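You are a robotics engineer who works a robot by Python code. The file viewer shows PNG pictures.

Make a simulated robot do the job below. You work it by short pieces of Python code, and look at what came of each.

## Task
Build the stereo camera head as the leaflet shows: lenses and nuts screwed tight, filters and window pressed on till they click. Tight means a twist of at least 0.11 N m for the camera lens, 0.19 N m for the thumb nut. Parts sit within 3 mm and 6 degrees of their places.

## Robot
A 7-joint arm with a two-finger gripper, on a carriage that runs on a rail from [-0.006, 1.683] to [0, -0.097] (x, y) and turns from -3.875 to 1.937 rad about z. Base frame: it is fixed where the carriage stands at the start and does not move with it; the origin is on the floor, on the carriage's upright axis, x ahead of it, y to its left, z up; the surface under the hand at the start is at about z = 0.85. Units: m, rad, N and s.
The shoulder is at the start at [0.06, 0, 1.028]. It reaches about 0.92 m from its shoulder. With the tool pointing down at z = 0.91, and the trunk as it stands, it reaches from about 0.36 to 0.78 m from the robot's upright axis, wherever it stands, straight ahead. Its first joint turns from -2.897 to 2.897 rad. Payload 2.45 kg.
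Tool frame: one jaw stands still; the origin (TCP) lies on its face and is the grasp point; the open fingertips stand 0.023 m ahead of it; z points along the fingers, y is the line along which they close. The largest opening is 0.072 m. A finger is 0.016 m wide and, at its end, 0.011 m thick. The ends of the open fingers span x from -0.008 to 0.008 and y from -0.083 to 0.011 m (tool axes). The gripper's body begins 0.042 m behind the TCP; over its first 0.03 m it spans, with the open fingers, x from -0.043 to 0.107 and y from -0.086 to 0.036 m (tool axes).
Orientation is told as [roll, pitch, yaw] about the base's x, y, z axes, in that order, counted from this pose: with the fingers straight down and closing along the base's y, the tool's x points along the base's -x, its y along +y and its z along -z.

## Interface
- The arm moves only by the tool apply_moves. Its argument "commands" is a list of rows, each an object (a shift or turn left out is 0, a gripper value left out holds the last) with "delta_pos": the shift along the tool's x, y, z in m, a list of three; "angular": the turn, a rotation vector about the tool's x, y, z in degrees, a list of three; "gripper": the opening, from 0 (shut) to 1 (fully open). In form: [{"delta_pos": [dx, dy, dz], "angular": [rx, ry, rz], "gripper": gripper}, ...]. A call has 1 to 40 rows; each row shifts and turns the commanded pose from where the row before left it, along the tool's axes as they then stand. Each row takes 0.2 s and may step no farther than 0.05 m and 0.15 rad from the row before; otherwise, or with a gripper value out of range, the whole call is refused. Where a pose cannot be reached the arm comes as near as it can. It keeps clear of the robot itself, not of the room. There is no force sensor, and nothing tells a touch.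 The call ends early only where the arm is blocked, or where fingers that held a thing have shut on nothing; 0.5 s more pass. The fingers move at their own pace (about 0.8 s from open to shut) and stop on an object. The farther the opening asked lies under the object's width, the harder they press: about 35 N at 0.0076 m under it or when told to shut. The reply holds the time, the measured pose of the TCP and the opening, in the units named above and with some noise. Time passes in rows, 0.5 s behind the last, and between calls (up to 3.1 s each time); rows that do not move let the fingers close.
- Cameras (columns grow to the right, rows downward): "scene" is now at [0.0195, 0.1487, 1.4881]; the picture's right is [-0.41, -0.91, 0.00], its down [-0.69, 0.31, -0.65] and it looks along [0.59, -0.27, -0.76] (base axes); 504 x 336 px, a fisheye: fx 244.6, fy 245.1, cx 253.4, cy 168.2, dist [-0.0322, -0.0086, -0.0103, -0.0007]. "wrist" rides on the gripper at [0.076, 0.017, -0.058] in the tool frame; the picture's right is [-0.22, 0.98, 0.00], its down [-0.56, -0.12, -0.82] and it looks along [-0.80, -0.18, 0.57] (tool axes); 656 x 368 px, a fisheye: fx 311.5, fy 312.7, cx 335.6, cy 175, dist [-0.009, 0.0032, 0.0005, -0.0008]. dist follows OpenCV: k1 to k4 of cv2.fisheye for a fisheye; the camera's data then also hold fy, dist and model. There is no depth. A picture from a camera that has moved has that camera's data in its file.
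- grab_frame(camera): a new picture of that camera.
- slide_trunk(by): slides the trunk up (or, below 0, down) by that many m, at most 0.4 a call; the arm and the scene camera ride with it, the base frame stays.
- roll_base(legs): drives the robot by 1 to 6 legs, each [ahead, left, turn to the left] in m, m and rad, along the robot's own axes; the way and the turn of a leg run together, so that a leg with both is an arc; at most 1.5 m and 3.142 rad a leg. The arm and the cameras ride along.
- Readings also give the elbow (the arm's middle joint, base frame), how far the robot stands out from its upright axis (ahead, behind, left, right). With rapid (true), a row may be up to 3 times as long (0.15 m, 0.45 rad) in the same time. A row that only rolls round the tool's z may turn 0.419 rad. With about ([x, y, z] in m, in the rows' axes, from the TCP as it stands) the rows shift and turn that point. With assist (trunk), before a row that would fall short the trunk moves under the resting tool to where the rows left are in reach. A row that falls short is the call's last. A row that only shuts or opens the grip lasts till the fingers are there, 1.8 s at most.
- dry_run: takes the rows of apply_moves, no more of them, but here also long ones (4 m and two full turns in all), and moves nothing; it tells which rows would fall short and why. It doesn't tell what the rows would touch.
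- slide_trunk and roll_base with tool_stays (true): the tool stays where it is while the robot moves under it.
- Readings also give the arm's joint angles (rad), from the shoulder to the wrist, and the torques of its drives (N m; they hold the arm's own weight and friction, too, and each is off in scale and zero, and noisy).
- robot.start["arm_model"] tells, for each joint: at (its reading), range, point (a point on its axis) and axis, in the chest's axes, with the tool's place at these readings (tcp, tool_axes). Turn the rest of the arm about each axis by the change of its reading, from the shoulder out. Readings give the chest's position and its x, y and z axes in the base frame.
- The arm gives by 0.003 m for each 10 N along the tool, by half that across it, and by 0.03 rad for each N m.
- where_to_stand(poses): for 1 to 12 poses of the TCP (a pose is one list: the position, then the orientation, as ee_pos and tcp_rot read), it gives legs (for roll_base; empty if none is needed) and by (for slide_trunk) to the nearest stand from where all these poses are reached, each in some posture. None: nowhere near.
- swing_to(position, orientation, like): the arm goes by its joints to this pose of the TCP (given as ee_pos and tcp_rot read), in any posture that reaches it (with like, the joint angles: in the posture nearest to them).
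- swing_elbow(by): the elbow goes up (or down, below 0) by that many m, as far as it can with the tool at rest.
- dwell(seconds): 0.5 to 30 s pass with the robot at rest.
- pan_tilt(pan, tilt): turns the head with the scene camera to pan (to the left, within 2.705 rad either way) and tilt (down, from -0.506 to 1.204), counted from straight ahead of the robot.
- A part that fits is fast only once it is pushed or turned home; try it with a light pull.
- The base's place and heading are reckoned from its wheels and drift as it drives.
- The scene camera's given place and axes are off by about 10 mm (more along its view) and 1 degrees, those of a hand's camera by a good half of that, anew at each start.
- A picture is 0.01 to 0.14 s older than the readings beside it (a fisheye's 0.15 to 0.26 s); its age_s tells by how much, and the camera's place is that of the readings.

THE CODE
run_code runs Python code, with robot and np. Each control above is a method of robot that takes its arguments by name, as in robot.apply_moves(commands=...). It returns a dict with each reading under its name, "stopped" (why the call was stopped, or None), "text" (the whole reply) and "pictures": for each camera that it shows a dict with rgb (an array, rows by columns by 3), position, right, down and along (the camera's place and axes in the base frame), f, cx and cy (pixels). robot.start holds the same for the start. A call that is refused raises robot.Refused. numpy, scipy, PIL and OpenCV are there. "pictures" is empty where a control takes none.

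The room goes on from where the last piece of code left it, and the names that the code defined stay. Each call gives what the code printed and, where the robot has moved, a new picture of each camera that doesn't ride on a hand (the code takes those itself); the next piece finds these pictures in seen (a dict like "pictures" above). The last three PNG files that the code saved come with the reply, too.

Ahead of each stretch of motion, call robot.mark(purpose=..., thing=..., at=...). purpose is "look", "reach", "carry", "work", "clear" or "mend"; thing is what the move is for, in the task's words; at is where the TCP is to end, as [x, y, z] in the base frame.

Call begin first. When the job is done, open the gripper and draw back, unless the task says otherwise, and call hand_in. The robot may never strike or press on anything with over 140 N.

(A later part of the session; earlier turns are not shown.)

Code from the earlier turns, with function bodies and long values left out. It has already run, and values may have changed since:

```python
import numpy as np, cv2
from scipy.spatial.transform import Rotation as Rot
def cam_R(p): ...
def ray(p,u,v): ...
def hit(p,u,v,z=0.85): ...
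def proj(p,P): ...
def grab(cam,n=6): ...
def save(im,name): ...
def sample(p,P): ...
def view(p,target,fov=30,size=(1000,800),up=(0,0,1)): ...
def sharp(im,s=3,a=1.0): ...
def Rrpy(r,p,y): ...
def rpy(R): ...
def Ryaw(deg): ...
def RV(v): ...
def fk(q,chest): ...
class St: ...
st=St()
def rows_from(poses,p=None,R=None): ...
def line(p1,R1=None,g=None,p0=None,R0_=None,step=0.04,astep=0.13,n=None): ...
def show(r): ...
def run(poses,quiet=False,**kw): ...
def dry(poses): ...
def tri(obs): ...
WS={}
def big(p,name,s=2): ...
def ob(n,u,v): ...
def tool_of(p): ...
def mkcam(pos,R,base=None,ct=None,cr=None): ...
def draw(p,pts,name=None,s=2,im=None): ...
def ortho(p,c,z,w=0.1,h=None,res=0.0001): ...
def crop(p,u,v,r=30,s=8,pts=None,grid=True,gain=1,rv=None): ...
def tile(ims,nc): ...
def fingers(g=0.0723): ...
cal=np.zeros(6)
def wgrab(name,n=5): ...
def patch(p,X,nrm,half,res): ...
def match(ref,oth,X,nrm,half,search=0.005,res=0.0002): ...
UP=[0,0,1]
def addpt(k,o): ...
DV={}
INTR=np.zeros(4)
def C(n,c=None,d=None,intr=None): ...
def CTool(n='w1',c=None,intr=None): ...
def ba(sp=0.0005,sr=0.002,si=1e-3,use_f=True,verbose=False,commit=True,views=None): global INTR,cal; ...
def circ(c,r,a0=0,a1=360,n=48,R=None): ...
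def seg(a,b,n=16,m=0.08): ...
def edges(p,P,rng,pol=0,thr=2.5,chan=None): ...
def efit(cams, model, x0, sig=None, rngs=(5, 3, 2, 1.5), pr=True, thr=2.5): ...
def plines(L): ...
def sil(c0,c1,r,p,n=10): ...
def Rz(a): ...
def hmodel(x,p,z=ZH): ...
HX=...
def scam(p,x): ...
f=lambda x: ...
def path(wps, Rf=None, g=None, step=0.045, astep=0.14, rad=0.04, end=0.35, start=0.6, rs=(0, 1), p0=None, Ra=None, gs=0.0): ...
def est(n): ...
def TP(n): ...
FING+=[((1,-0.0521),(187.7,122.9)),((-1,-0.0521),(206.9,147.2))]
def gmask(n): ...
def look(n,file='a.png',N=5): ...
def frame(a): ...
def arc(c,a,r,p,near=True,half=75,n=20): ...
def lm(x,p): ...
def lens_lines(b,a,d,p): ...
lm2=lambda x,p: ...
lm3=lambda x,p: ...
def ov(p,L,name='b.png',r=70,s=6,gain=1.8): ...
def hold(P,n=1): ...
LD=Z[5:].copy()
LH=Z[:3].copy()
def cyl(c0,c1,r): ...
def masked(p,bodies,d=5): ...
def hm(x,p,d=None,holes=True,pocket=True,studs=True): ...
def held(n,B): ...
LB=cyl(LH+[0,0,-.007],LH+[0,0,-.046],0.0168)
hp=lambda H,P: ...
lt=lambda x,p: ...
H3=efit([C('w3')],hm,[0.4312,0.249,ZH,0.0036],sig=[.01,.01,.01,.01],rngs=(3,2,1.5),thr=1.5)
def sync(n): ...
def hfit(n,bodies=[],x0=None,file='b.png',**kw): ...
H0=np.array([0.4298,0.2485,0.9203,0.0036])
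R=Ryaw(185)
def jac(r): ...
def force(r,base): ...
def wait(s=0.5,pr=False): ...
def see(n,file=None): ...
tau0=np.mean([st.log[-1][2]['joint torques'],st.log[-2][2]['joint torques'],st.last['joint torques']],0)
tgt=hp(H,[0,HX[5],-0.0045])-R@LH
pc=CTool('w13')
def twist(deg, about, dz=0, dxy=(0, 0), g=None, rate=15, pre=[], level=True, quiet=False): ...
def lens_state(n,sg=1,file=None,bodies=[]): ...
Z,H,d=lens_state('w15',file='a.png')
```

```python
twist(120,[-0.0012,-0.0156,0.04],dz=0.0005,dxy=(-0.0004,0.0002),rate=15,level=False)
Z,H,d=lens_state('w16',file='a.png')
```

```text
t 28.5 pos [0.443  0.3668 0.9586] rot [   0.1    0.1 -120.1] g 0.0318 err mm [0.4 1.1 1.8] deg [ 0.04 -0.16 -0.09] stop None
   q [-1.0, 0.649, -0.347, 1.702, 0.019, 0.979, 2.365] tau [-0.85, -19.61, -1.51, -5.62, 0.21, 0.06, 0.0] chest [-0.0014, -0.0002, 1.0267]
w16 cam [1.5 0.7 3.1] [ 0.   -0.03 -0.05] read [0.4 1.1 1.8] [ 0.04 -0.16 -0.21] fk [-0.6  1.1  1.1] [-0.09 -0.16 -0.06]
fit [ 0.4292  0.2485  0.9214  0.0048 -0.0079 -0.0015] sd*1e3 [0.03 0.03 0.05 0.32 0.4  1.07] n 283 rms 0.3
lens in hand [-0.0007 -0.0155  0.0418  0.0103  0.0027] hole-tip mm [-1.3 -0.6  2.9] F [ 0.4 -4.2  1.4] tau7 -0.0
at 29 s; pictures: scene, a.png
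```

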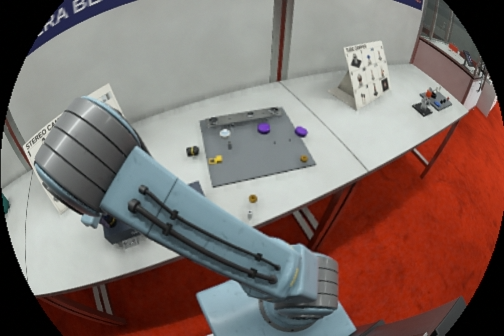

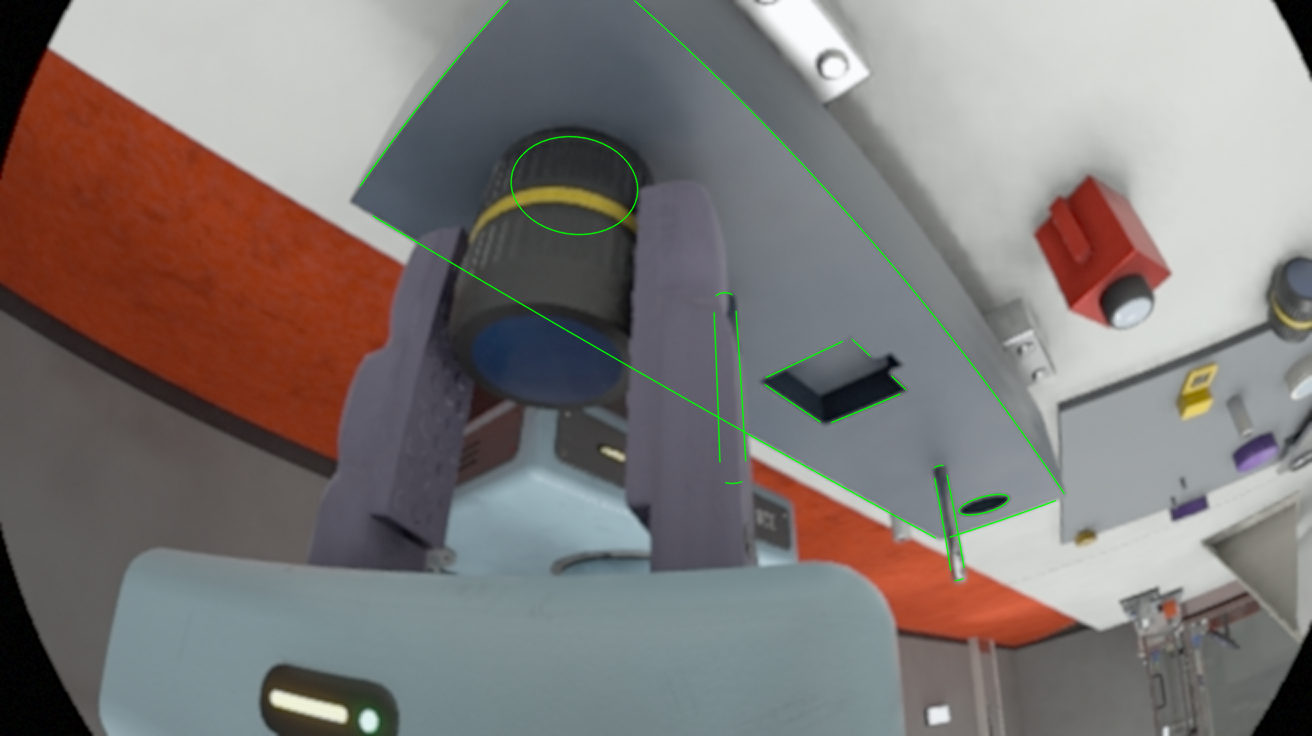

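```python
import time
def joint(ns,si=1e-3,sp=0.0006,sr=0.0012,commit=True,rngs=(3,2,1.5)):
    global cal,INTR,H0,HX
    x=np.concatenate([cal,INTR/1000,[0.0076,0.023,0.0005],H0,HX[3:14],np.concatenate([DV[n] for n in ns])]); o=28
    def cam(n,x,j):
        q=C(n,x[:6],x[o+6*j:o+6*j+6],x[6:10]*1000); q['mask']=WS[n]['hmask']; return q
    mod=lambda x,q,n:hm(x[13:17],q,np.r_[x[17:28],HX[14:]],**WS[n]['hkw'])
    def prior(x):
        r=[(x[:3]-cal0[:3])/0.003,(x[3:6]-cal0[3:])/0.005,x[6:10]*1000/si*[1,1,1,3],np.array([(x[10]-0.0078)/0.0004,(x[11]-0.023)/0.0004,x[12]/0.0007])]
        for (s,y),uv in FING: r.append((proj(CTool(c=x[:6],intr=x[6:10]*1000),[s*x[10],y+(x[12] if y==0 else -x[12]),x[11]])-uv)/0.7)
        r.append((x[o:].reshape(-1,6)/np.r_[[sp]*3,[sr]*3]).ravel()); return np.concatenate(r)
    for j,n in enumerate(ns):
        if not DV[n].any():
            H=WS[n]['H']; Rm=Rz(H0[3])@(RV([H[4],H[5],0])@Rz(H[3])).T; t=WS[n]['T'][0]
            x[o+6*j:o+6*j+6]=np.r_[Rm@(t-H[:3])+H0[:3]-t,Rot.from_matrix(Rm).as_rotvec()]
    for rng in rngs:
        E=[]
        for j,n in enumerate(ns):
            q=cam(n,x,j); e=[edges(q,P,rng,thr=2) for P in mod(x,q,n)]; E.append([np.concatenate([a[k] for a in e]) for k in range(3)])
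        def rv(x,j):
            q=cam(ns[j],x,j); e,nr,ok=E[j]; return ((proj(q,np.vstack(mod(x,q,ns[j])))-e)*nr).sum(1)[ok]
        for it in range(3):
            r0=prior(x); J=np.array([(prior(x+1e-6*np.eye(len(x))[k])-r0)/1e-6 for k in range(len(x))]).T; A=J.T@J; b=J.T@r0; rs=[]
            for j in range(len(ns)):
                r=rv(x,j); ks=list(range(10))+list(range(13,28))+list(range(o+6*j,o+6*j+6)); rs.append(r)
                Jj=np.array([(rv(x+1e-6*np.eye(len(x))[k],j)-r)/1e-6 for k in ks]).T; w=1/(1+(r/0.5)**2)/0.6**2
                A[np.ix_(ks,ks)]+=Jj.T@(Jj*w[:,None]); b[ks]+=Jj.T@(w*r)
            x=x-np.linalg.solve(A,b)
    sd=np.sqrt(np.diag(np.linalg.inv(A)))
    print('cal',x[:3]*1000,np.degrees(x[3:6]),'sd',sd[:3]*1000,np.degrees(sd[3:6]),'intr',x[6:10]*1000,sd[6:10]*1000,'fing',x[10:13])
    print('H',x[13:17],'dims',x[17:28],'sd b',sd[19]*1000,'med res',[round(float(np.median(np.abs(r))),2) for r in rs])
    for j,n in enumerate(ns):
        d=x[o+6*j:o+6*j+6]; print('  ',n,(d[:3]*1000).round(2),np.degrees(d[3:]).round(2))
        if commit: DV[n]=d.copy()
    if commit: cal=x[:6].copy(); INTR=x[6:10]*1000; H0=x[13:17].copy(); HX=np.r_[HX[:3],x[17:28],HX[14:]]
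cal0=cal.copy()
WS['w3'].update(H=np.r_[H3,0,0],hmask=WS['w3']['mask'],hkw={})
t0=time.time(); JV=['w3','w12','w13','w14','w15','w16']
joint(JV); print(time.time()-t0); joint(JV,si=3,commit=False)
```

```text
cal [-4.8273  3.9562  0.7584] [0.1835 0.5323 0.0568] sd [0.3742 0.3551 0.5646] [0.039  0.0621 0.1788] intr [-0.  0.  0.  0.] [0.001  0.001  0.001  0.0003] fing [0.0076 0.023  0.0007]
H [0.4301 0.2485 0.9205 0.0063] dims [ 0.1591  0.037   0.1243  0.0127  0.0776 -0.0599  0.0462  0.0027  0.025
  0.0152  0.0183] sd b 0.5314222212023711 med res [0.12, 0.11, 0.1, 0.22, 0.28, 0.21]
   w3 [-0.03  0.53  0.82] [-0.01  0.04  0.01]
   w12 [-0.6   0.65  0.03] [ 0.04  0.02 -0.04]
   w13 [ 0.39 -0.67  0.09] [-0.02  0.02 -0.01]
   w14 [ 0.3   0.22 -0.7 ] [-0.01  0.08  0.03]
   w15 [-0.43 -0.33  0.04] [-0.07 -0.02 -0.02]
   w16 [ 0.37 -0.41 -0.28] [ 0.02 -0.03  0.05]
1.4706847667694092
cal [-4.8853  3.9582  0.9131] [ 0.1293  0.487  -0.0108] sd [0.3989 0.3661 0.5733] [0.1074 0.1013 0.1949] intr [-0.4288  0.5148 -0.0094  0.7028] [0.3144 0.886  0.4393 0.5075] fing [0.0076 0.023  0.0007]
H [0.4301 0.2484 0.9206 0.0062] dims [ 0.1592  0.037   0.1244  0.0127  0.0777 -0.0599  0.0461  0.0027  0.025
  0.0152  0.0183] sd b 0.5414290377605856 med res [0.11, 0.11, 0.1, 0.3, 0.26, 0.21]
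   w3 [-0.09  0.53  0.76] [-0.02  0.04  0.  ]
   w12 [-0.58  0.66  0.04] [ 0.04  0.02 -0.05]
   w13 [ 0.4  -0.67  0.11] [-0.02  0.02 -0.02]
   w14 [ 0.35  0.22 -0.75] [-0.01  0.08  0.03]
   w15 [-0.42 -0.35  0.06] [-0.07 -0.02  0.02]
   w16 [ 0.34 -0.39 -0.22] [ 0.01 -0.03  0.03]
at 29 s; pictures: none, as the robot has not moved
```

```python
HLc=hp(H0,[0,HX[5],0]); HRc=hp(H0,[0,-HX[5],0]); print(HLc,HRc)
ns=['w13','w14','w15','w16']; cams=[]
for j,n in enumerate(ns): q=C(n); q['j']=j; cams.append(q)
def lm4(x,p):
    j=p['j']; return lens_lines(HLc+x[9+3*j:12+3*j],UP,x[:9],p)
X=efit(cams,lm4,np.r_[LD,[0,0,-0.004]*4],sig=[.001,.001,.001,.001,.001,1e-6,.001,.001,.001]+[.0002,.0002,.003]*4,rngs=(5,3,2,1.5),thr=1.5)
print(X[9:].reshape(4,3)*1000)
for n in ns: tp,tR=TP(n); print(n,tp,tR.T@(HLc-tp))
save(tile([ov(q,lm4(X,q),None,r=80,s=4) for q in cams],2),'a.png')
LD=X[:9].copy()
Y=efit([C('w7')],lm3,[0.3892,-0.341,0.851],sig=[.01,.01,.01],rngs=(7,5,3,2,1.5))
```

```text
[0.4293 0.3728 0.9205] [0.4309 0.1241 0.9205]
fit [ 0.0162  0.012   0.0062  0.0241  0.0274  0.0462  0.0119  0.0145  0.0166
  0.0001  0.0002 -0.0037  0.0003  0.0002 -0.004   0.0001  0.     -0.0044
  0.0003  0.0001 -0.0041] sd*1e3 [0.05 1.   0.09 0.09 0.09 0.   0.02 0.03 0.07 0.1  0.05 0.08 0.05 0.1
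 0.08 0.1  0.06 0.08 0.09 0.06 0.08] n 439 rms 0.25
[[ 0.0759  0.17   -3.6718]
 [ 0.2579  0.1527 -4.0478]
 [ 0.0946  0.0443 -4.3781]
 [ 0.2895  0.1492 -4.0943]]
w13 [0.4326 0.3574 0.9602] [-0.0019 -0.0154  0.0398]
w14 [0.414  0.3699 0.9598] [-0.0017 -0.0153  0.0394]
w15 [0.4278 0.3889 0.9592] [-0.0012 -0.016   0.0387]
w16 [0.444  0.3662 0.9591] [-0.0017 -0.0161  0.0386]
fit [ 0.3899 -0.3406  0.8505] sd*1e3 [0.05 0.04 0.08] n 157 rms 0.3
at 29 s; pictures: a.png
```

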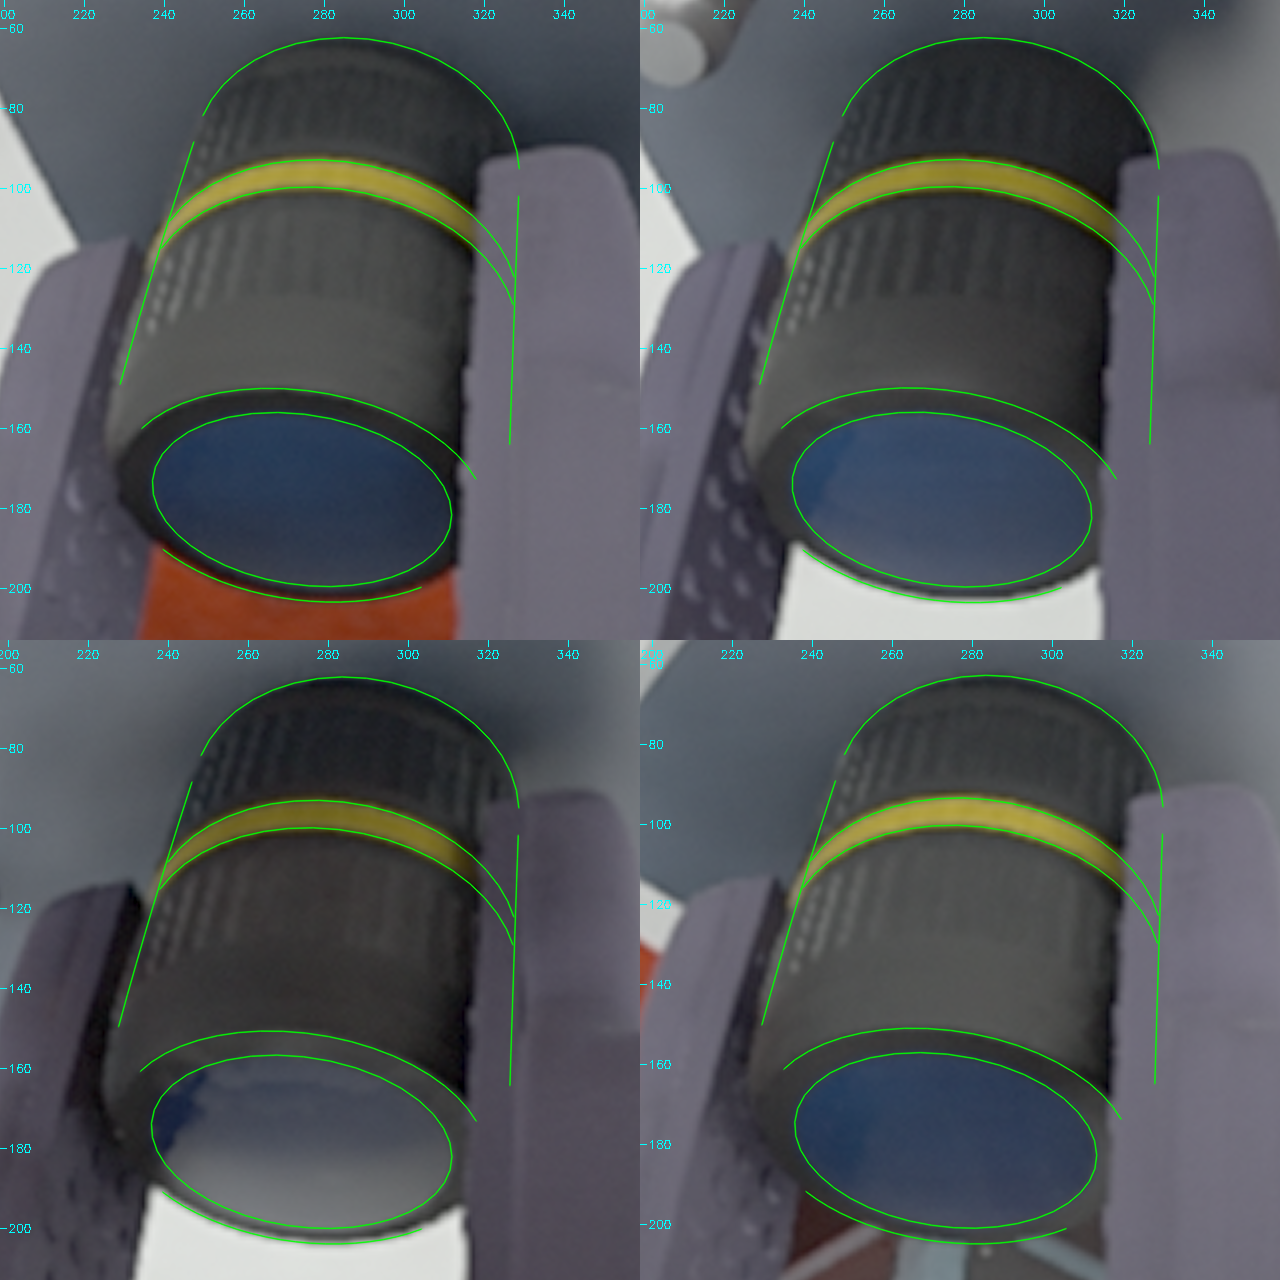

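```python
FREE=[robot.start]+[l[2] for l in st.log[:10]]
def greg(r):
    p,R,pts,axs=fk(r['joint angles'],np.array(r['chest position'])); cols=[]
    for k,X in [(3,pts[3]),(4,pts[4]),(5,pts[5]),(7,p-R[:,2]*0.08),(7,p+R@[0.05,0,-0.08]),(7,p+R@[0,-0.05,-0.08])]:
        c=np.cross(axs,X-pts)[:,2]*9.81; c[k:]=0; cols.append(c)
    return np.hstack([np.array(cols).T,np.eye(7)])
TW=1/np.array([.5,.5,.4,.4,.1,.1,.06])
def gfit():
    global GM
    A=np.vstack([greg(r)*TW[:,None] for r in FREE]+[np.eye(13)*0.3]); b=np.concatenate([np.array(r['joint torques'])*TW for r in FREE]+[np.zeros(13)])
    GM=np.linalg.lstsq(A,b,rcond=None)[0]
    print(GM,np.std([np.array(r['joint torques'])-greg(r)@GM for r in FREE],0))
gfit()
def force(r,tau=None,at=(0,-0.015,0.035)):
    p,R,pts,axs=fk(r['joint angles'],np.array(r['chest position'])); J=np.hstack([np.cross(axs,p+R@at-pts),-axs[:,2:3]])
    d=(np.array(r['joint torques']) if tau is None else tau)-greg(r)@GM
    return np.linalg.lstsq(J*TW[:,None],d*TW,rcond=None)[0].round(2)   # force by the hand on the world, clockwise twist
for l in st.log: print(l[2]['time_s'],force(l[2]))
def rewind(axis,deg,g,z=None,n=None):
    # let go and turn back about the part's axis
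    ab=np.array([0,-g/2,0.03]); y0=np.degrees(rpy(st.R)[2]); R=Ryaw(y0)
    t=np.r_[axis[:2],0]-R@ab; t[2]=st.p[2] if z is None else z
    rows=rows_from([(st.p+st.R@ab,st.R,g),(t+R@ab,R,None)],st.p+st.R@ab,st.R); st.p,st.R=t,R
    return twist(-deg,ab,rate=23.5,pre=rows,level=False)
sync('w16')
rewind(HLc,335,0.041)
p=see('w17','a.png')
```

```text
[ 1.6574  2.3451  0.8637  0.6053  0.1343  0.1674  0.0091  0.2934 -0.4928
 -0.2237 -0.019  -0.072   0.041 ] [0.3734 0.3203 0.2542 0.2971 0.0417 0.0531 0.0522]
1.9 [ 0.83 -0.21 -1.2   0.07]
3.6 [0.02 0.36 0.16 0.02]
5.4 [-0.37 -0.11 -0.33 -0.08]
8.7 [-0.71 -0.76  0.46 -0.06]
10.0 [-0.25 -0.31  0.79 -0.02]
11.5 [-0.01  0.15  0.96  0.03]
13.1 [-0.03 -0.04 -0.6   0.03]
14.0 [-0.5  -0.17  0.36 -0.01]
18.7 [ 0.02  0.22 -0.47  0.07]
19.4 [-0.17  0.07  0.02  0.01]
20.7 [ 1.25  3.62 -4.21  0.03]
23.8 [ 3.37  5.8  -6.76 -0.02]
26.1 [ 2.91  0.51 -4.71 -0.03]
28.5 [-1.35  0.74 -4.31 -0.04]
Traceback (most recent call last):
  File "code40", line 27, in <module>
    rewind(HLc,335,0.041)
    ~~~~~~^^^^^^^^^^^^^^^
  File "code40", line 25, in rewind
    return twist(-deg,ab,rate=23.5,pre=rows,level=False)
  File "code35", line 9, in twist
    r=robot.apply_moves(commands=rows,about=[float(x) for x in about],**kw)
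Refused: row 3 steps farther than a row can; nothing moved
at 29 s; pictures: scene
```

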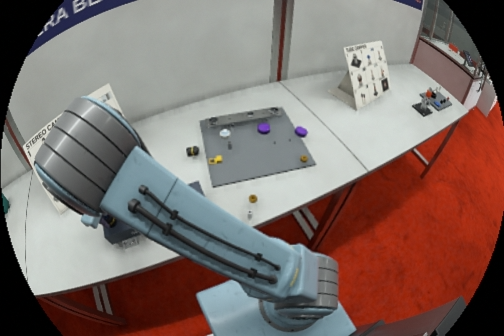

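```python
def twist(deg,about,dz=0,dxy=(0,0),g=None,rate=15,pre=[],level=False,quiet=False):
    n=max(1,int(np.ceil(abs(deg)/rate-1e-9))); about=np.array(about,float)
    c0=st.p+st.R@about; Ra=st.R; y0=np.degrees(rpy(Ra)[2]); e=Rot.from_matrix(Ra@Ryaw(y0).T).as_rotvec()
    poses=[(c0+np.array([dxy[0],dxy[1],-dz])*i/n,RV(e*(1-(i/n if level else 0)))@Ryaw(y0-deg*i/n),g) for i in range(1,n+1)]
    rows=pre+rows_from(poses,c0,Ra)
    for w in rows: w['delta_pos']=[round(v,7)+0.0 for v in w['delta_pos']]; w['angular']=[round(v,5)+0.0 for v in w['angular']]
    try: r=robot.apply_moves(commands=rows,about=[float(x) for x in about])
    except robot.Refused as e_:
        if 'farther' not in str(e_): raise
        if not quiet: print('(long rows)')
        r=robot.apply_moves(commands=rows,about=[float(x) for x in about],rapid=True)
    st.R=poses[-1][1]; st.p=poses[-1][0]-st.R@about; st.last=r; st.log.append((st.p,st.R,{k:v for k,v in r.items() if k!='pictures'}))
    if not quiet or r['stopped']: show(r)
    if r['stopped']: print(r['text']); raise RuntimeError('stopped')
    return r
sync('w16')
rewind(HLc,335,0.041)
p=see('w17','a.png'); FREE+=[st.log[-1][2],st.last]; gfit()
def lens_on(n,c,file='b.png',bodies=[]):
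    H=hfit(n,[cyl(c,c+[0,0,0.044],0.0185)]+bodies,file=None); snap(n)
    p=C(n); Y=efit([p],lambda x,p:lens_lines(x[:3],[x[3],x[4],1],LD,p),np.r_[c+[0,0,-0.005],0,0],sig=[.0002,.0002,.003,.01,.01],rngs=(7,5,3,2,1.5),thr=1.5,pr=False)
    tp,tR=TP(n); print('lens tip rel mm',((Y[:3]-c)*1000).round(2),'tilt',np.degrees(Y[3:]).round(1),'axis in tool',tR.T@(c-tp))
    if file: ov(p,lens_lines(Y[:3],[Y[3],Y[4],1],LD,p),file,r=80,s=4)
def snap(n):
    H=WS[n]['H']; Rm=Rz(H0[3])@(RV([H[4],H[5],0])@Rz(H[3])).T; t,R=TP(n)
    DV[n]=np.r_[Rm@(t-H[:3])+H0[:3]-WS[n]['T'][0],Rot.from_matrix(Rm@R@WS[n]['T'][1].T).as_rotvec()]; WS[n]['H']=np.r_[H0,0,0]
    print('  snap',(DV[n][:3]*1000).round(1),np.degrees(DV[n][3:]).round(2))
lens_on('w17',HLc)
```

```text
(long rows)
t 33.1 pos [0.4391 0.3573 0.9569] rot [   0.     0.1 -144.9] g 0.0408 err mm [-2.   1.3 -2.2] deg [ 0.07 -0.09  0.17] stop None
   q [-0.154, 0.813, 0.942, 1.745, -1.096, 1.171, -2.677] tau [-0.07, -19.46, 5.14, -5.85, -0.01, -0.18, 0.12] chest [-0.0013, -0.0001, 1.027]
w17 cam [-1.7  0.2 -4.1] [ 0.15 -0.01 -0.03] read [-1.9  1.3 -2.7] [ 0.02 -0.13 -0.12] fk [-3.6  1.4 -3.3] [ 0.17 -0.14 -0.  ]
[ 1.5628  2.3583  1.1483  0.2233  0.112   0.2096  0.0108 -0.1042 -0.4745
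 -0.3569 -0.0129 -0.0593  0.0501] [0.3454 0.4382 0.2688 0.2764 0.0487 0.05   0.0531]
fit [ 0.4303  0.2485  0.9199  0.0047 -0.     -0.0017] sd*1e3 [0.03 0.02 0.03 0.29 0.26 0.81] n 334 rms 0.28
  snap [-0.3 -0.   0.5] [0.   0.1  0.09]
lens tip rel mm [-0.11  0.17 -4.42] tilt [0. 0.] axis in tool [ 0.0013 -0.0187  0.0357]
at 34 s; pictures: scene, a.png, b.png
```

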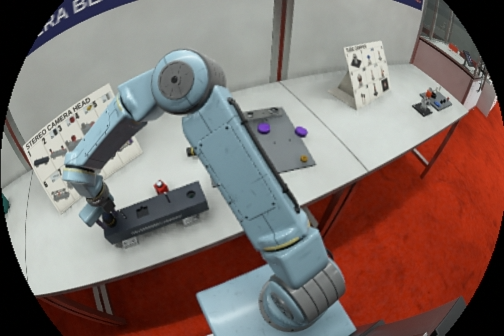

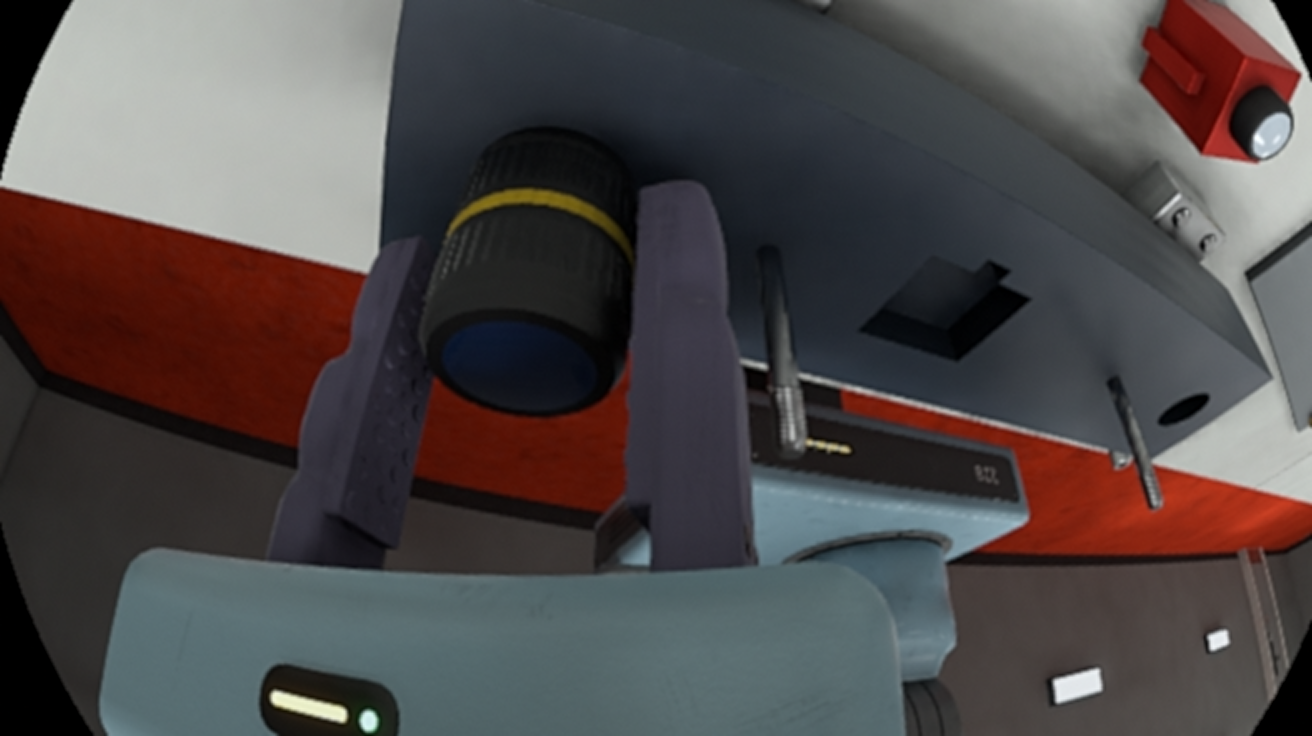

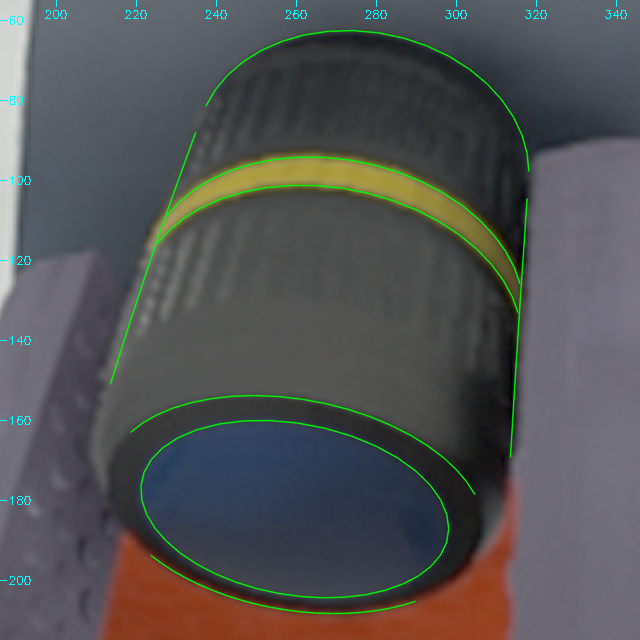

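```python
def regrip(axis,w,g,z=None):
    R=Ryaw(np.degrees(rpy(st.R)[2])); t=np.r_[axis[:2],0]-R@[0,-w/2,0]; t[2]=st.p[2] if z is None else z
    ab=np.array([0,-w/2,0.03]); rows=rows_from([(t+R@ab,R,None),(t+R@ab,R,g)],st.p+st.R@ab,st.R); st.p,st.R=t,R
    return rows
def stroke(segs,w,pitch,thr,pre=[],fz=-2.0,rate=20,at=0.035,ab=None):
    F=np.array([0,0,fz,0]); tot=0; ab=[0,-w/2,0.03] if ab is None else ab
    for s in segs:
        twist(s,ab,dz=pitch*s/360+np.clip((F[2]-fz)*0.0002,-.001,.001),dxy=tuple(np.clip(-F[:2]*0.00012,-.001,.001)),rate=rate,pre=pre,quiet=True); pre=[]; tot+=s
        F=force(st.last,at=(0,-w/2,at)); r=st.last
        print(tot,'yaw',round(np.degrees(r['tcp_rot'][2]),1),'cmd',round(np.degrees(rpy(st.R)[2]),1),'z',r['ee_pos'][2],'q7',r['joint angles'][6],'tau7',r['joint torques'][6],'F',F,'g',r['grip_width'])
        if F[3]>thr or np.abs(F[:3]).max()>20: break
    return F
sync('w17'); F=stroke([120,120,115],0.0318,0.0012,0.16,pre=regrip(HLc,0.0318,0.029))
p=see('w18','a.png'); print(force(st.last)); lens_on('w18',HLc)
```

```text
120 yaw 94.6 cmd 95.0 z 0.9566 q7 -0.691 tau7 -0.05 F [ 4.35  4.07 -1.57 -0.02] g 0.0317
240 yaw -25.4 cmd -25.0 z 0.9547 q7 1.056 tau7 0.02 F [ 2.65 -2.25 -1.03  0.03] g 0.0317
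355 yaw -140.1 cmd -140.0 z 0.9558 q7 2.632 tau7 0.01 F [-2.09 -1.85  1.89  0.01] g 0.0317
w18 cam [ 2.  -0.1  0. ] [ 0.28 -0.14 -0.4 ] read [1.2 2.3 1.1] [ 0.19 -0.14 -0.39] fk [ 0.2  0.9 -0.5] [ 0.17 -0.2  -0.42]
[-1.03 -2.72  0.8   0.09]
fit [ 0.4301  0.2487  0.92    0.004   0.0007 -0.0001] sd*1e3 [0.03 0.02 0.03 0.27 0.28 0.85] n 341 rms 0.26
  snap [-0.3 -0.2  0.4] [-0.04  0.01  0.13]
lens tip rel mm [-0.02  0.06 -5.16] tilt [-0. -0.] axis in tool [-0.0009 -0.0159  0.0351]
at 40 s; pictures: scene, a.png, b.png
```

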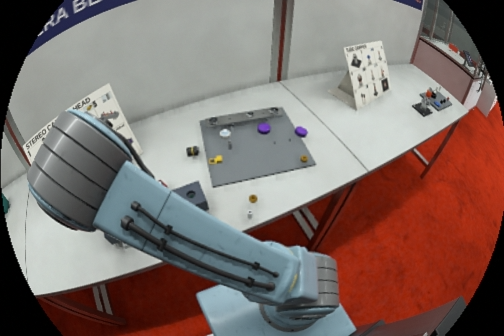

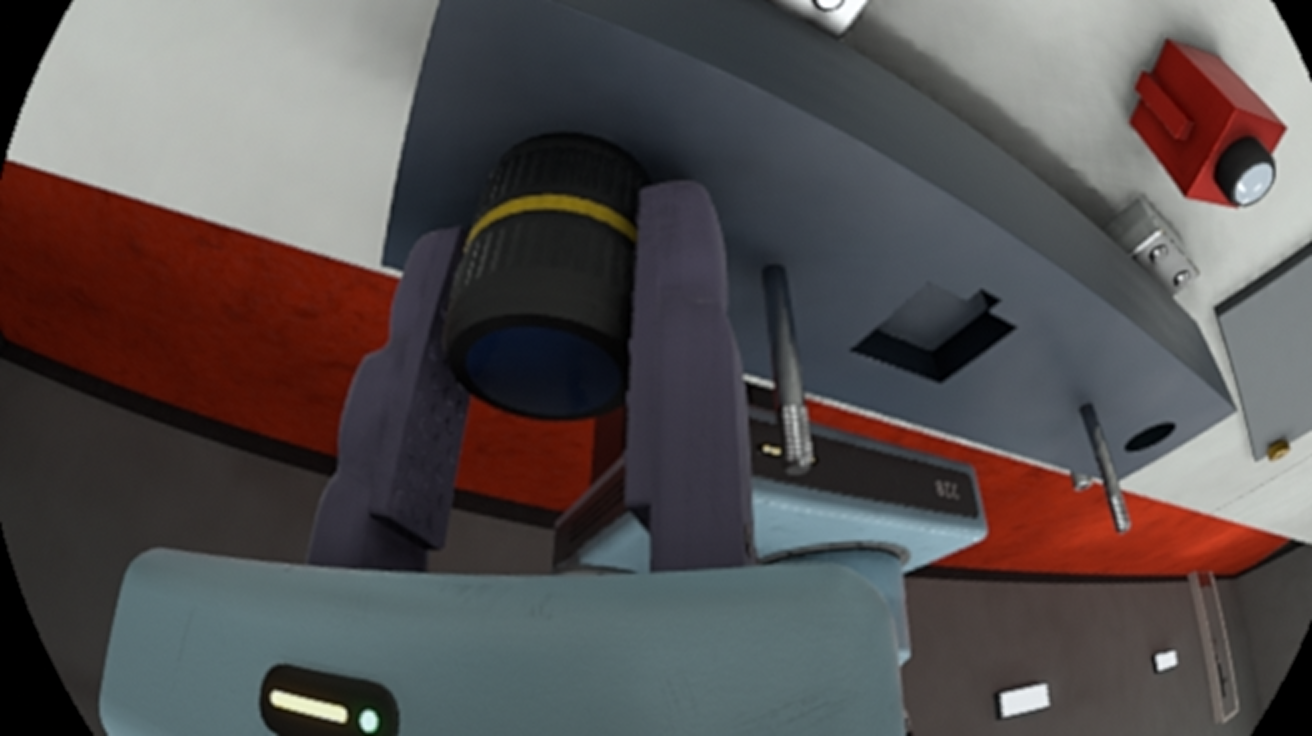

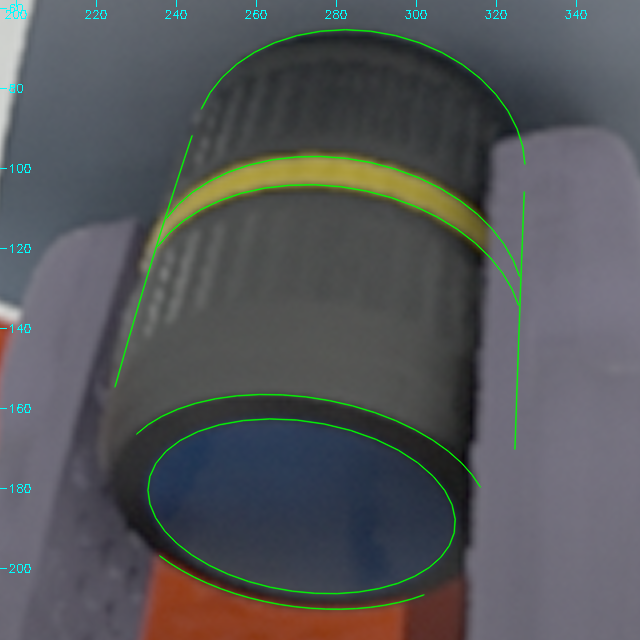

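```python
def qsync():
    p=robot.grab_frame(camera='wrist')['pictures']['wrist']; t,R=tool_of(p); r=st.last
    st.p=0.6*t+0.4*np.array(r['ee_pos']); st.R=RV(0.4*Rot.from_matrix(Rrpy(*r['tcp_rot'])@R.T).as_rotvec())@R
rewind(HLc+[0.001,0,0],355,0.041); FREE.append(st.last); qsync()
F=stroke([90,90,90,85],0.0318,0.0008,0.16,pre=regrip(HLc,0.0318,0.029),rate=22.6)
p=see('w19','a.png'); print(force(st.last)); lens_on('w19',HLc)
```

```text
(long rows)
t 43.8 pos [0.4411 0.3568 0.9541] rot [   0.1    0.3 -144.8] g 0.0411 err mm [-1.   0.8 -0.6] deg [ 0.12 -0.27  0.2 ] stop None
   q [-0.148, 0.824, 0.948, 1.74, -1.108, 1.175, -2.677] tau [-0.34, -20.68, 5.34, -6.09, 0.12, -0.14, 0.11] chest [-0.0013, -0.0002, 1.0271]
90 yaw 124.7 cmd 125.1 z 0.9543 q7 -1.161 tau7 -0.02 F [ 0.07  3.41  0.58 -0.01] g 0.032
180 yaw 34.7 cmd 35.1 z 0.9534 q7 0.211 tau7 0.0 F [ 3.05  0.9  -0.7   0.  ] g 0.032
270 yaw -55.2 cmd -54.9 z 0.954 q7 1.47 tau7 0.06 F [ 0.09 -2.49 -2.16  0.04] g 0.032
355 yaw -140.2 cmd -139.9 z 0.9536 q7 2.66 tau7 -0.04 F [-2.07  0.15 -1.91 -0.04] g 0.032
w19 cam [ 0.6 -0.3  0.5] [ 0.03 -0.02 -0.34] read [0.4 1.  0.2] [ 0.08 -0.01 -0.34] fk [-0.9  1.4 -0.7] [-0.07 -0.05 -0.25]
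[-2.64  0.16 -2.18  0.  ]
fit [ 0.43    0.2481  0.9203  0.0063  0.001  -0.0014] sd*1e3 [0.03 0.02 0.03 0.28 0.28 0.97] n 320 rms 0.28
  snap [0.2 0.4 0.1] [-0.06  0.08 -0.  ]
lens tip rel mm [-0.02 -0.04 -5.96] tilt [-0.   0.2] axis in tool [-0.0005 -0.0158  0.0334]
at 50 s; pictures: scene, a.png, b.png
```

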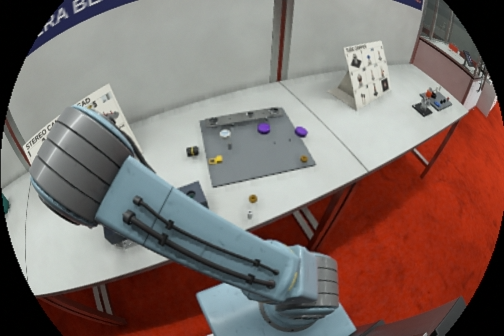

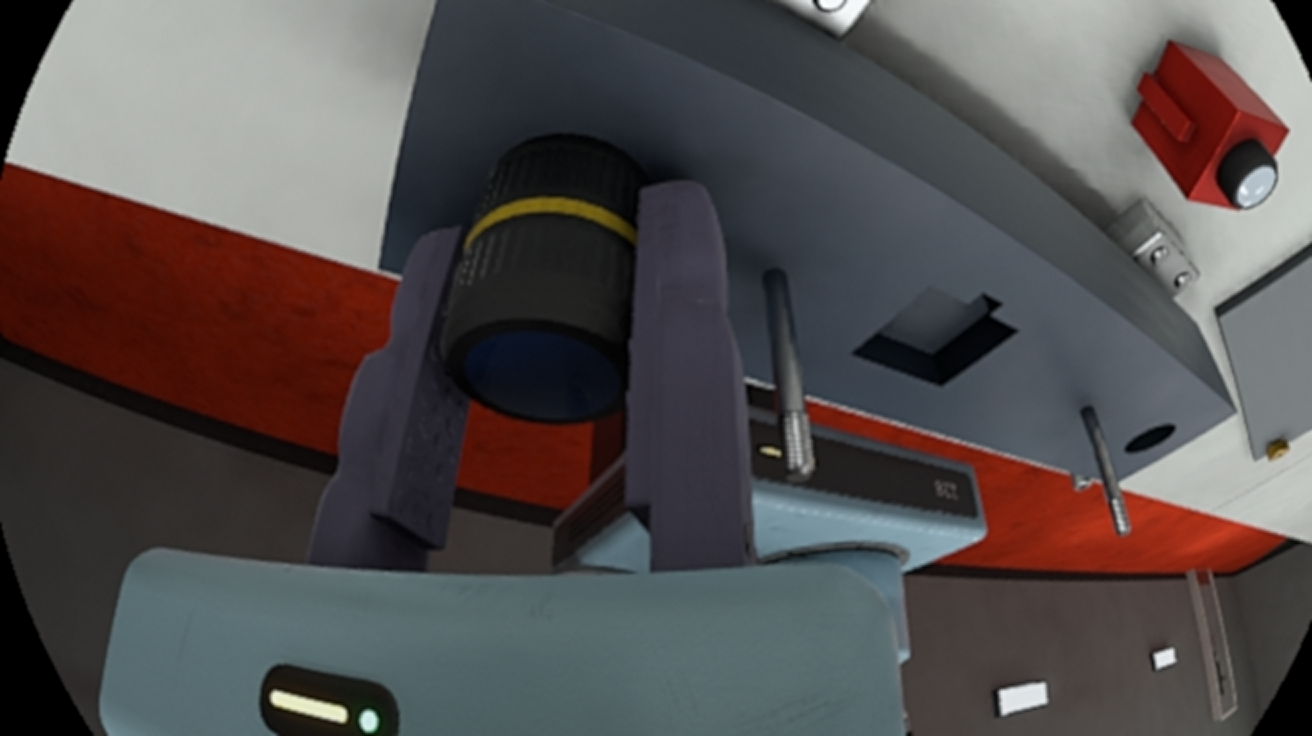

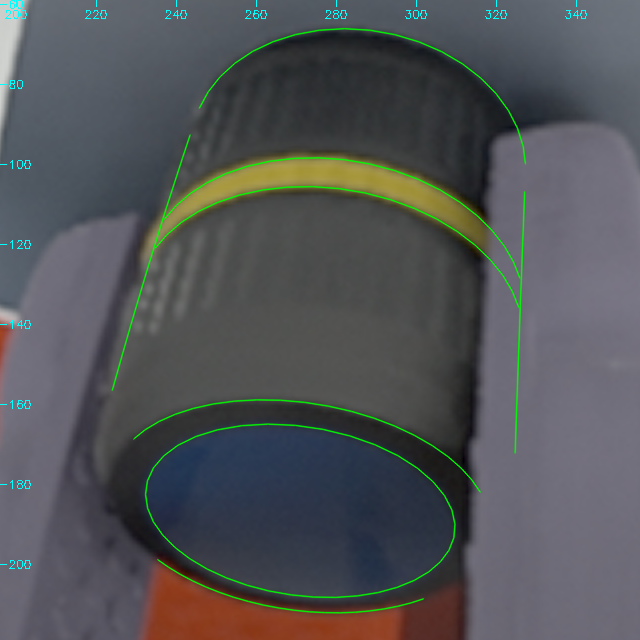

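```python
rewind(HLc,280,0.041); FREE.append(st.last); gfit(); qsync()
F=stroke([45]*6,0.0318,0.0008,0.13,pre=regrip(HLc,0.0318,0.029),rate=15)
p=see('w20','a.png'); print(force(st.last),st.last['joint torques']); lens_on('w20',HLc)
```

```text
(long rows)
t 53.6 pos [0.4163 0.3584 0.9528] rot [  0.1   0.3 140.1] g 0.0408 err mm [ 0.1  1.3 -0.6] deg [-0.27 -0.15 -0.05] stop None
   q [-0.274, 0.712, 0.761, 1.805, -0.906, 1.035, -1.395] tau [0.12, -20.56, 3.96, -6.55, -0.06, -0.23, 0.03] chest [-0.0013, -0.0001, 1.0273]
[ 1.8949  1.9814  1.252   0.1775  0.0962  0.2462 -0.0053 -0.1958 -0.4596
 -0.534  -0.0071 -0.0558  0.0527] [0.3348 0.4214 0.2578 0.2676 0.0522 0.0517 0.0519]
45 yaw 94.7 cmd 95.1 z 0.9536 q7 -0.681 tau7 0.11 F [1.95 1.38 1.07 0.07] g 0.0319
90 yaw 50.2 cmd 50.1 z 0.9528 q7 -0.012 tau7 0.22 F [ 2.32 -2.36 -1.08  0.2 ] g 0.0323
w20 cam [-0.   1.7  0.2] [-0.13  0.04 -0.39] read [-0.6  1.3  0.4] [-0.17  0.07 -0.47] fk [-0.2  0.5 -0.1] [-0.13  0.17 -0.46]
[ 2.49 -0.54 -1.84  0.05] [0.69, -20.25, 0.74, -7.17, -0.49, -0.18, 0.1]
fit [ 0.4299  0.2498  0.9202  0.0065 -0.0002 -0.0005] sd*1e3 [0.11 0.02 0.09 0.95 0.72 1.02] n 113 rms 0.23
  snap [ 0.2 -1.3  0.3] [ 0.01  0.03 -0.01]
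lens tip rel mm [-0.03  0.02 -6.07] tilt [-0.1  0.2] axis in tool [-0.0003 -0.0161  0.0324]
at 57 s; pictures: scene, a.png, b.png
```

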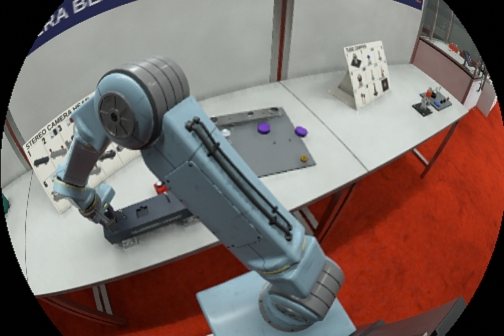

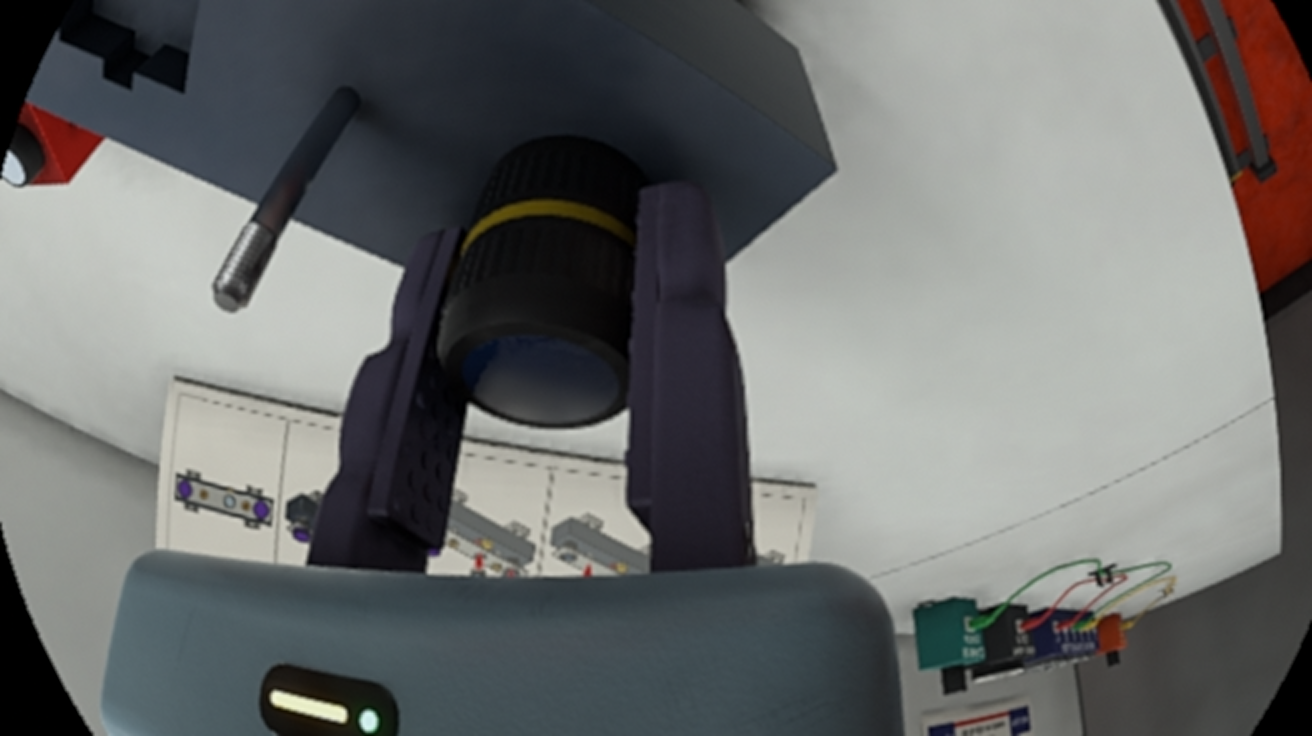

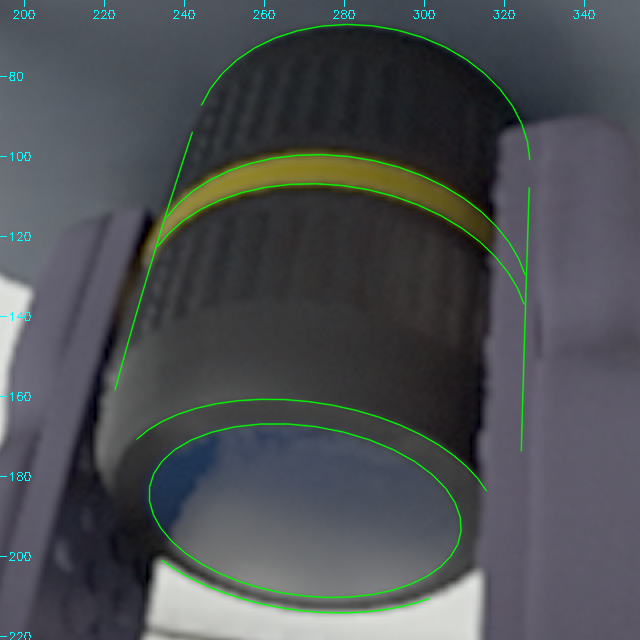

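```python
def unwrap(n,c,r,z0,z1,a0,half=50,res=0.1):
    A,Zz=np.meshgrid(np.radians(a0+np.arange(-half,half,res)),np.linspace(z1,z0,120))
    return sample(C(n),np.stack([c[0]+r*np.cos(A),c[1]+r*np.sin(A),c[2]+Zz],-1))
twist(4,[0,-0.016,0.03]); print(force(st.last))
p=see('w21'); print(force(st.last),st.last['joint torques']); lens_on('w21',HLc,file=None)
U=[unwrap(n,HLc,0.0163,0.004,0.030,50+180-25) for n in ['w20','w21']]
save(255*(np.vstack(U).clip(0,255)/120)**0.6,'a.png')
```

```text
t 57.0 pos [0.4161 0.3849 0.951 ] rot [-0.1  0.2 46. ] g 0.032 err mm [-1.5  1.2 -1.3] deg [-0.2   0.12 -0.08] stop None
   q [-0.541, 0.658, 0.414, 1.728, -0.597, 0.969, 0.049] tau [0.87, -20.1, 0.52, -7.26, -0.31, -0.13, 0.19] chest [0.0003, -0.0004, 1.0273]
[ 2.31 -0.34 -2.11  0.17]
w21 cam [0.1 1.  0.5] [-0.21  0.09 -0.13] read [-1.4  1.2 -1.3] [-0.2   0.12 -0.08] fk [-0.6  0.3  0.1] [-0.15  0.16 -0.31]
[ 1.94 -0.74 -2.59  0.11] [1.09, -19.99, 0.75, -6.58, -0.33, -0.09, 0.15]
fit [ 0.43    0.2492  0.9198  0.0098 -0.0004 -0.    ] sd*1e3 [0.11 0.02 0.08 0.94 0.72 1.06] n 121 rms 0.25
  snap [ 0.6 -0.7  0.7] [ 0.02  0.   -0.2 ]
lens tip rel mm [-0.08 -0.   -6.06] tilt [0.  0.2] axis in tool [-0.0001 -0.0161  0.0323]
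at 58 s; pictures: scene, a.png
```

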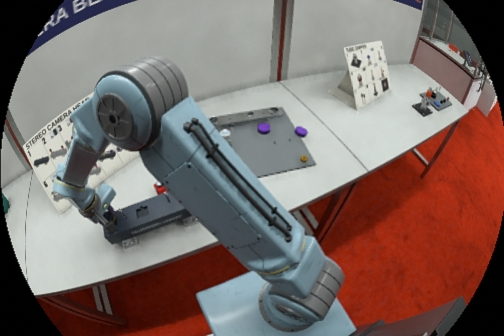

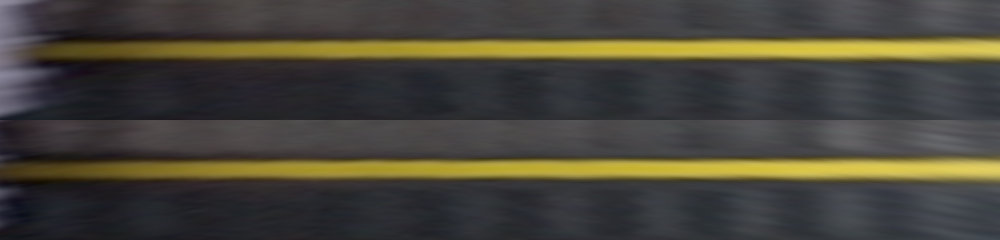

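```python
twist(6,[0,-0.016,0.03],rate=3,pre=rows_from([(st.p,st.R,0.0255)])); print(force(st.last))
p=see('w22'); print(force(st.last),st.last['joint torques']); lens_on('w22',HLc,file=None)
U=[unwrap(n,HLc,0.0163,0.004,0.030,50+180-25) for n in ['w20','w21','w22']]
save(255*(np.vstack(U).clip(0,255)/120)**0.6,'a.png')
```

```text
t 58.7 pos [0.4174 0.3855 0.9525] rot [ 0.1  0.2 40.7] g 0.0314 err mm [-1.5  0.7  0.2] deg [-0.07  0.17  0.65] stop None
   q [-0.553, 0.656, 0.391, 1.723, -0.576, 0.967, 0.122] tau [2.93, -20.65, -0.51, -8.03, -0.31, 0.03, 0.55] chest [0.0002, -0.0002, 1.0273]
[ 3.88 -1.46 -0.94  0.56]
w22 cam [0.5 0.7 0.5] [-0.17  0.09  0.59] read [-1.5  0.7  0.2] [-0.07  0.09  0.48] fk [-0.8  0.2  0.6] [-0.07  0.15  0.61]
[ 3.03 -1.51  0.15  0.52] [2.13, -21.47, -0.21, -7.55, -0.28, 0.09, 0.55]
fit [ 0.4301  0.2492  0.9204  0.0066 -0.0002 -0.0028] sd*1e3 [0.07 0.02 0.06 0.7  0.55 1.  ] n 141 rms 0.24
  snap [ 0.2 -0.8  0.1] [ 0.01  0.16 -0.02]
lens tip rel mm [-0.08  0.02 -6.04] tilt [0.  0.2] axis in tool [-0.0004 -0.016   0.0323]
at 59 s; pictures: scene, a.png
```

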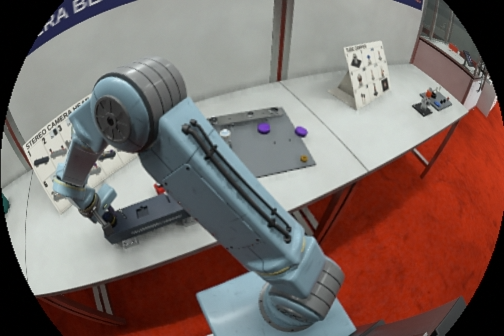

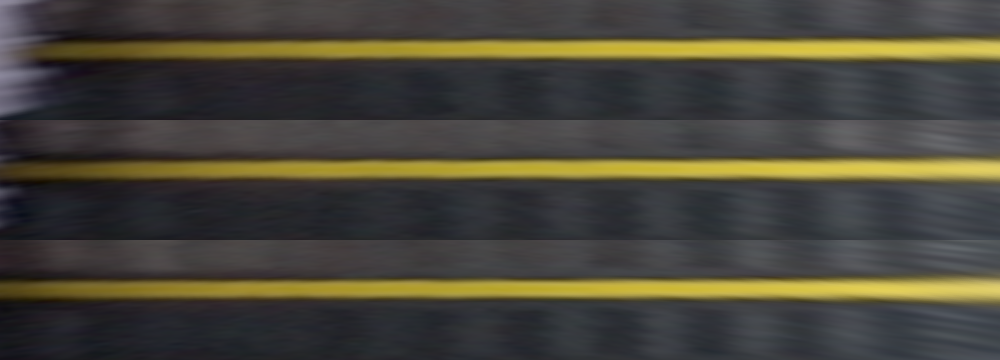

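```python
ZT=0.8505
def lml(x,p): return lens_lines([x[0],x[1],x[2]],[np.cos(x[3]),np.sin(x[3]),0],LD,p)
L2=efit([C('w1'),C('w3'),C('w15'),C('w0')],lml,[0.639,0.040,ZT+0.0163,1.39],sig=[.01,.01,.0005,.1],rngs=(4,3,2,1.5))
save(tile([ov(C(n),lml(L2,C(n)),None,r=25,s=8) for n in ['w1','w3','w15','w16']],4),'a.png')
def tilt(yaw,deg): return Ryaw(yaw)@RV([0,np.radians(deg),0])   # deg>0: fingers swing toward the camera side
a2=np.array([np.cos(L2[3]),np.sin(L2[3]),0]); Rg=tilt(np.degrees(L2[3]),50); print(Rg[:,2],a2)
G=L2[:3]+a2*0.029; tg=G-Rg@[0,-0.021,0.014]; pre=tg-Rg[:,2]*0.035+[0,0,0.022]; print(tg,pre)
sync('w22'); R=Ryaw(40.5); t=HLc-R@[0,-0.0205,0]; t[2]=st.p[2]
P=[(st.p,st.R,0.041),(t,R,None)]+path([t+[0,0,0.065],[0.56,0.23,1.0],pre],Rg,g=0.054,p0=t,Ra=R,rs=(0.12,0.95),gs=0.2,rad=0.025)
Ri=tilt(115,-40); ti=HRc+[0,0,0.04]-Ri@[0,-0.016,0.014]
P2=line(tg,Rg,p0=pre,R0_=Rg,n=1)+path([tg+[0,0,0.09],ti+[0.02,-0.01,0.03],ti],Ri,p0=tg,Ra=Rg,rs=(0.1,0.9))
print(len(P),len(P2)); dry((P+P2)[:40])
```

```text
fit [0.6363 0.0414 0.8673 1.3844] sd*1e3 [0.13 0.06 0.06 4.15] n 427 rms 0.43
[-0.142  -0.7528 -0.6428] [0.1853 0.9827 0.    ]
[0.623  0.0843 0.8763] [0.628  0.1107 0.9208]
13 16
every row is in reach
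at 59 s; pictures: scene, a.png
```

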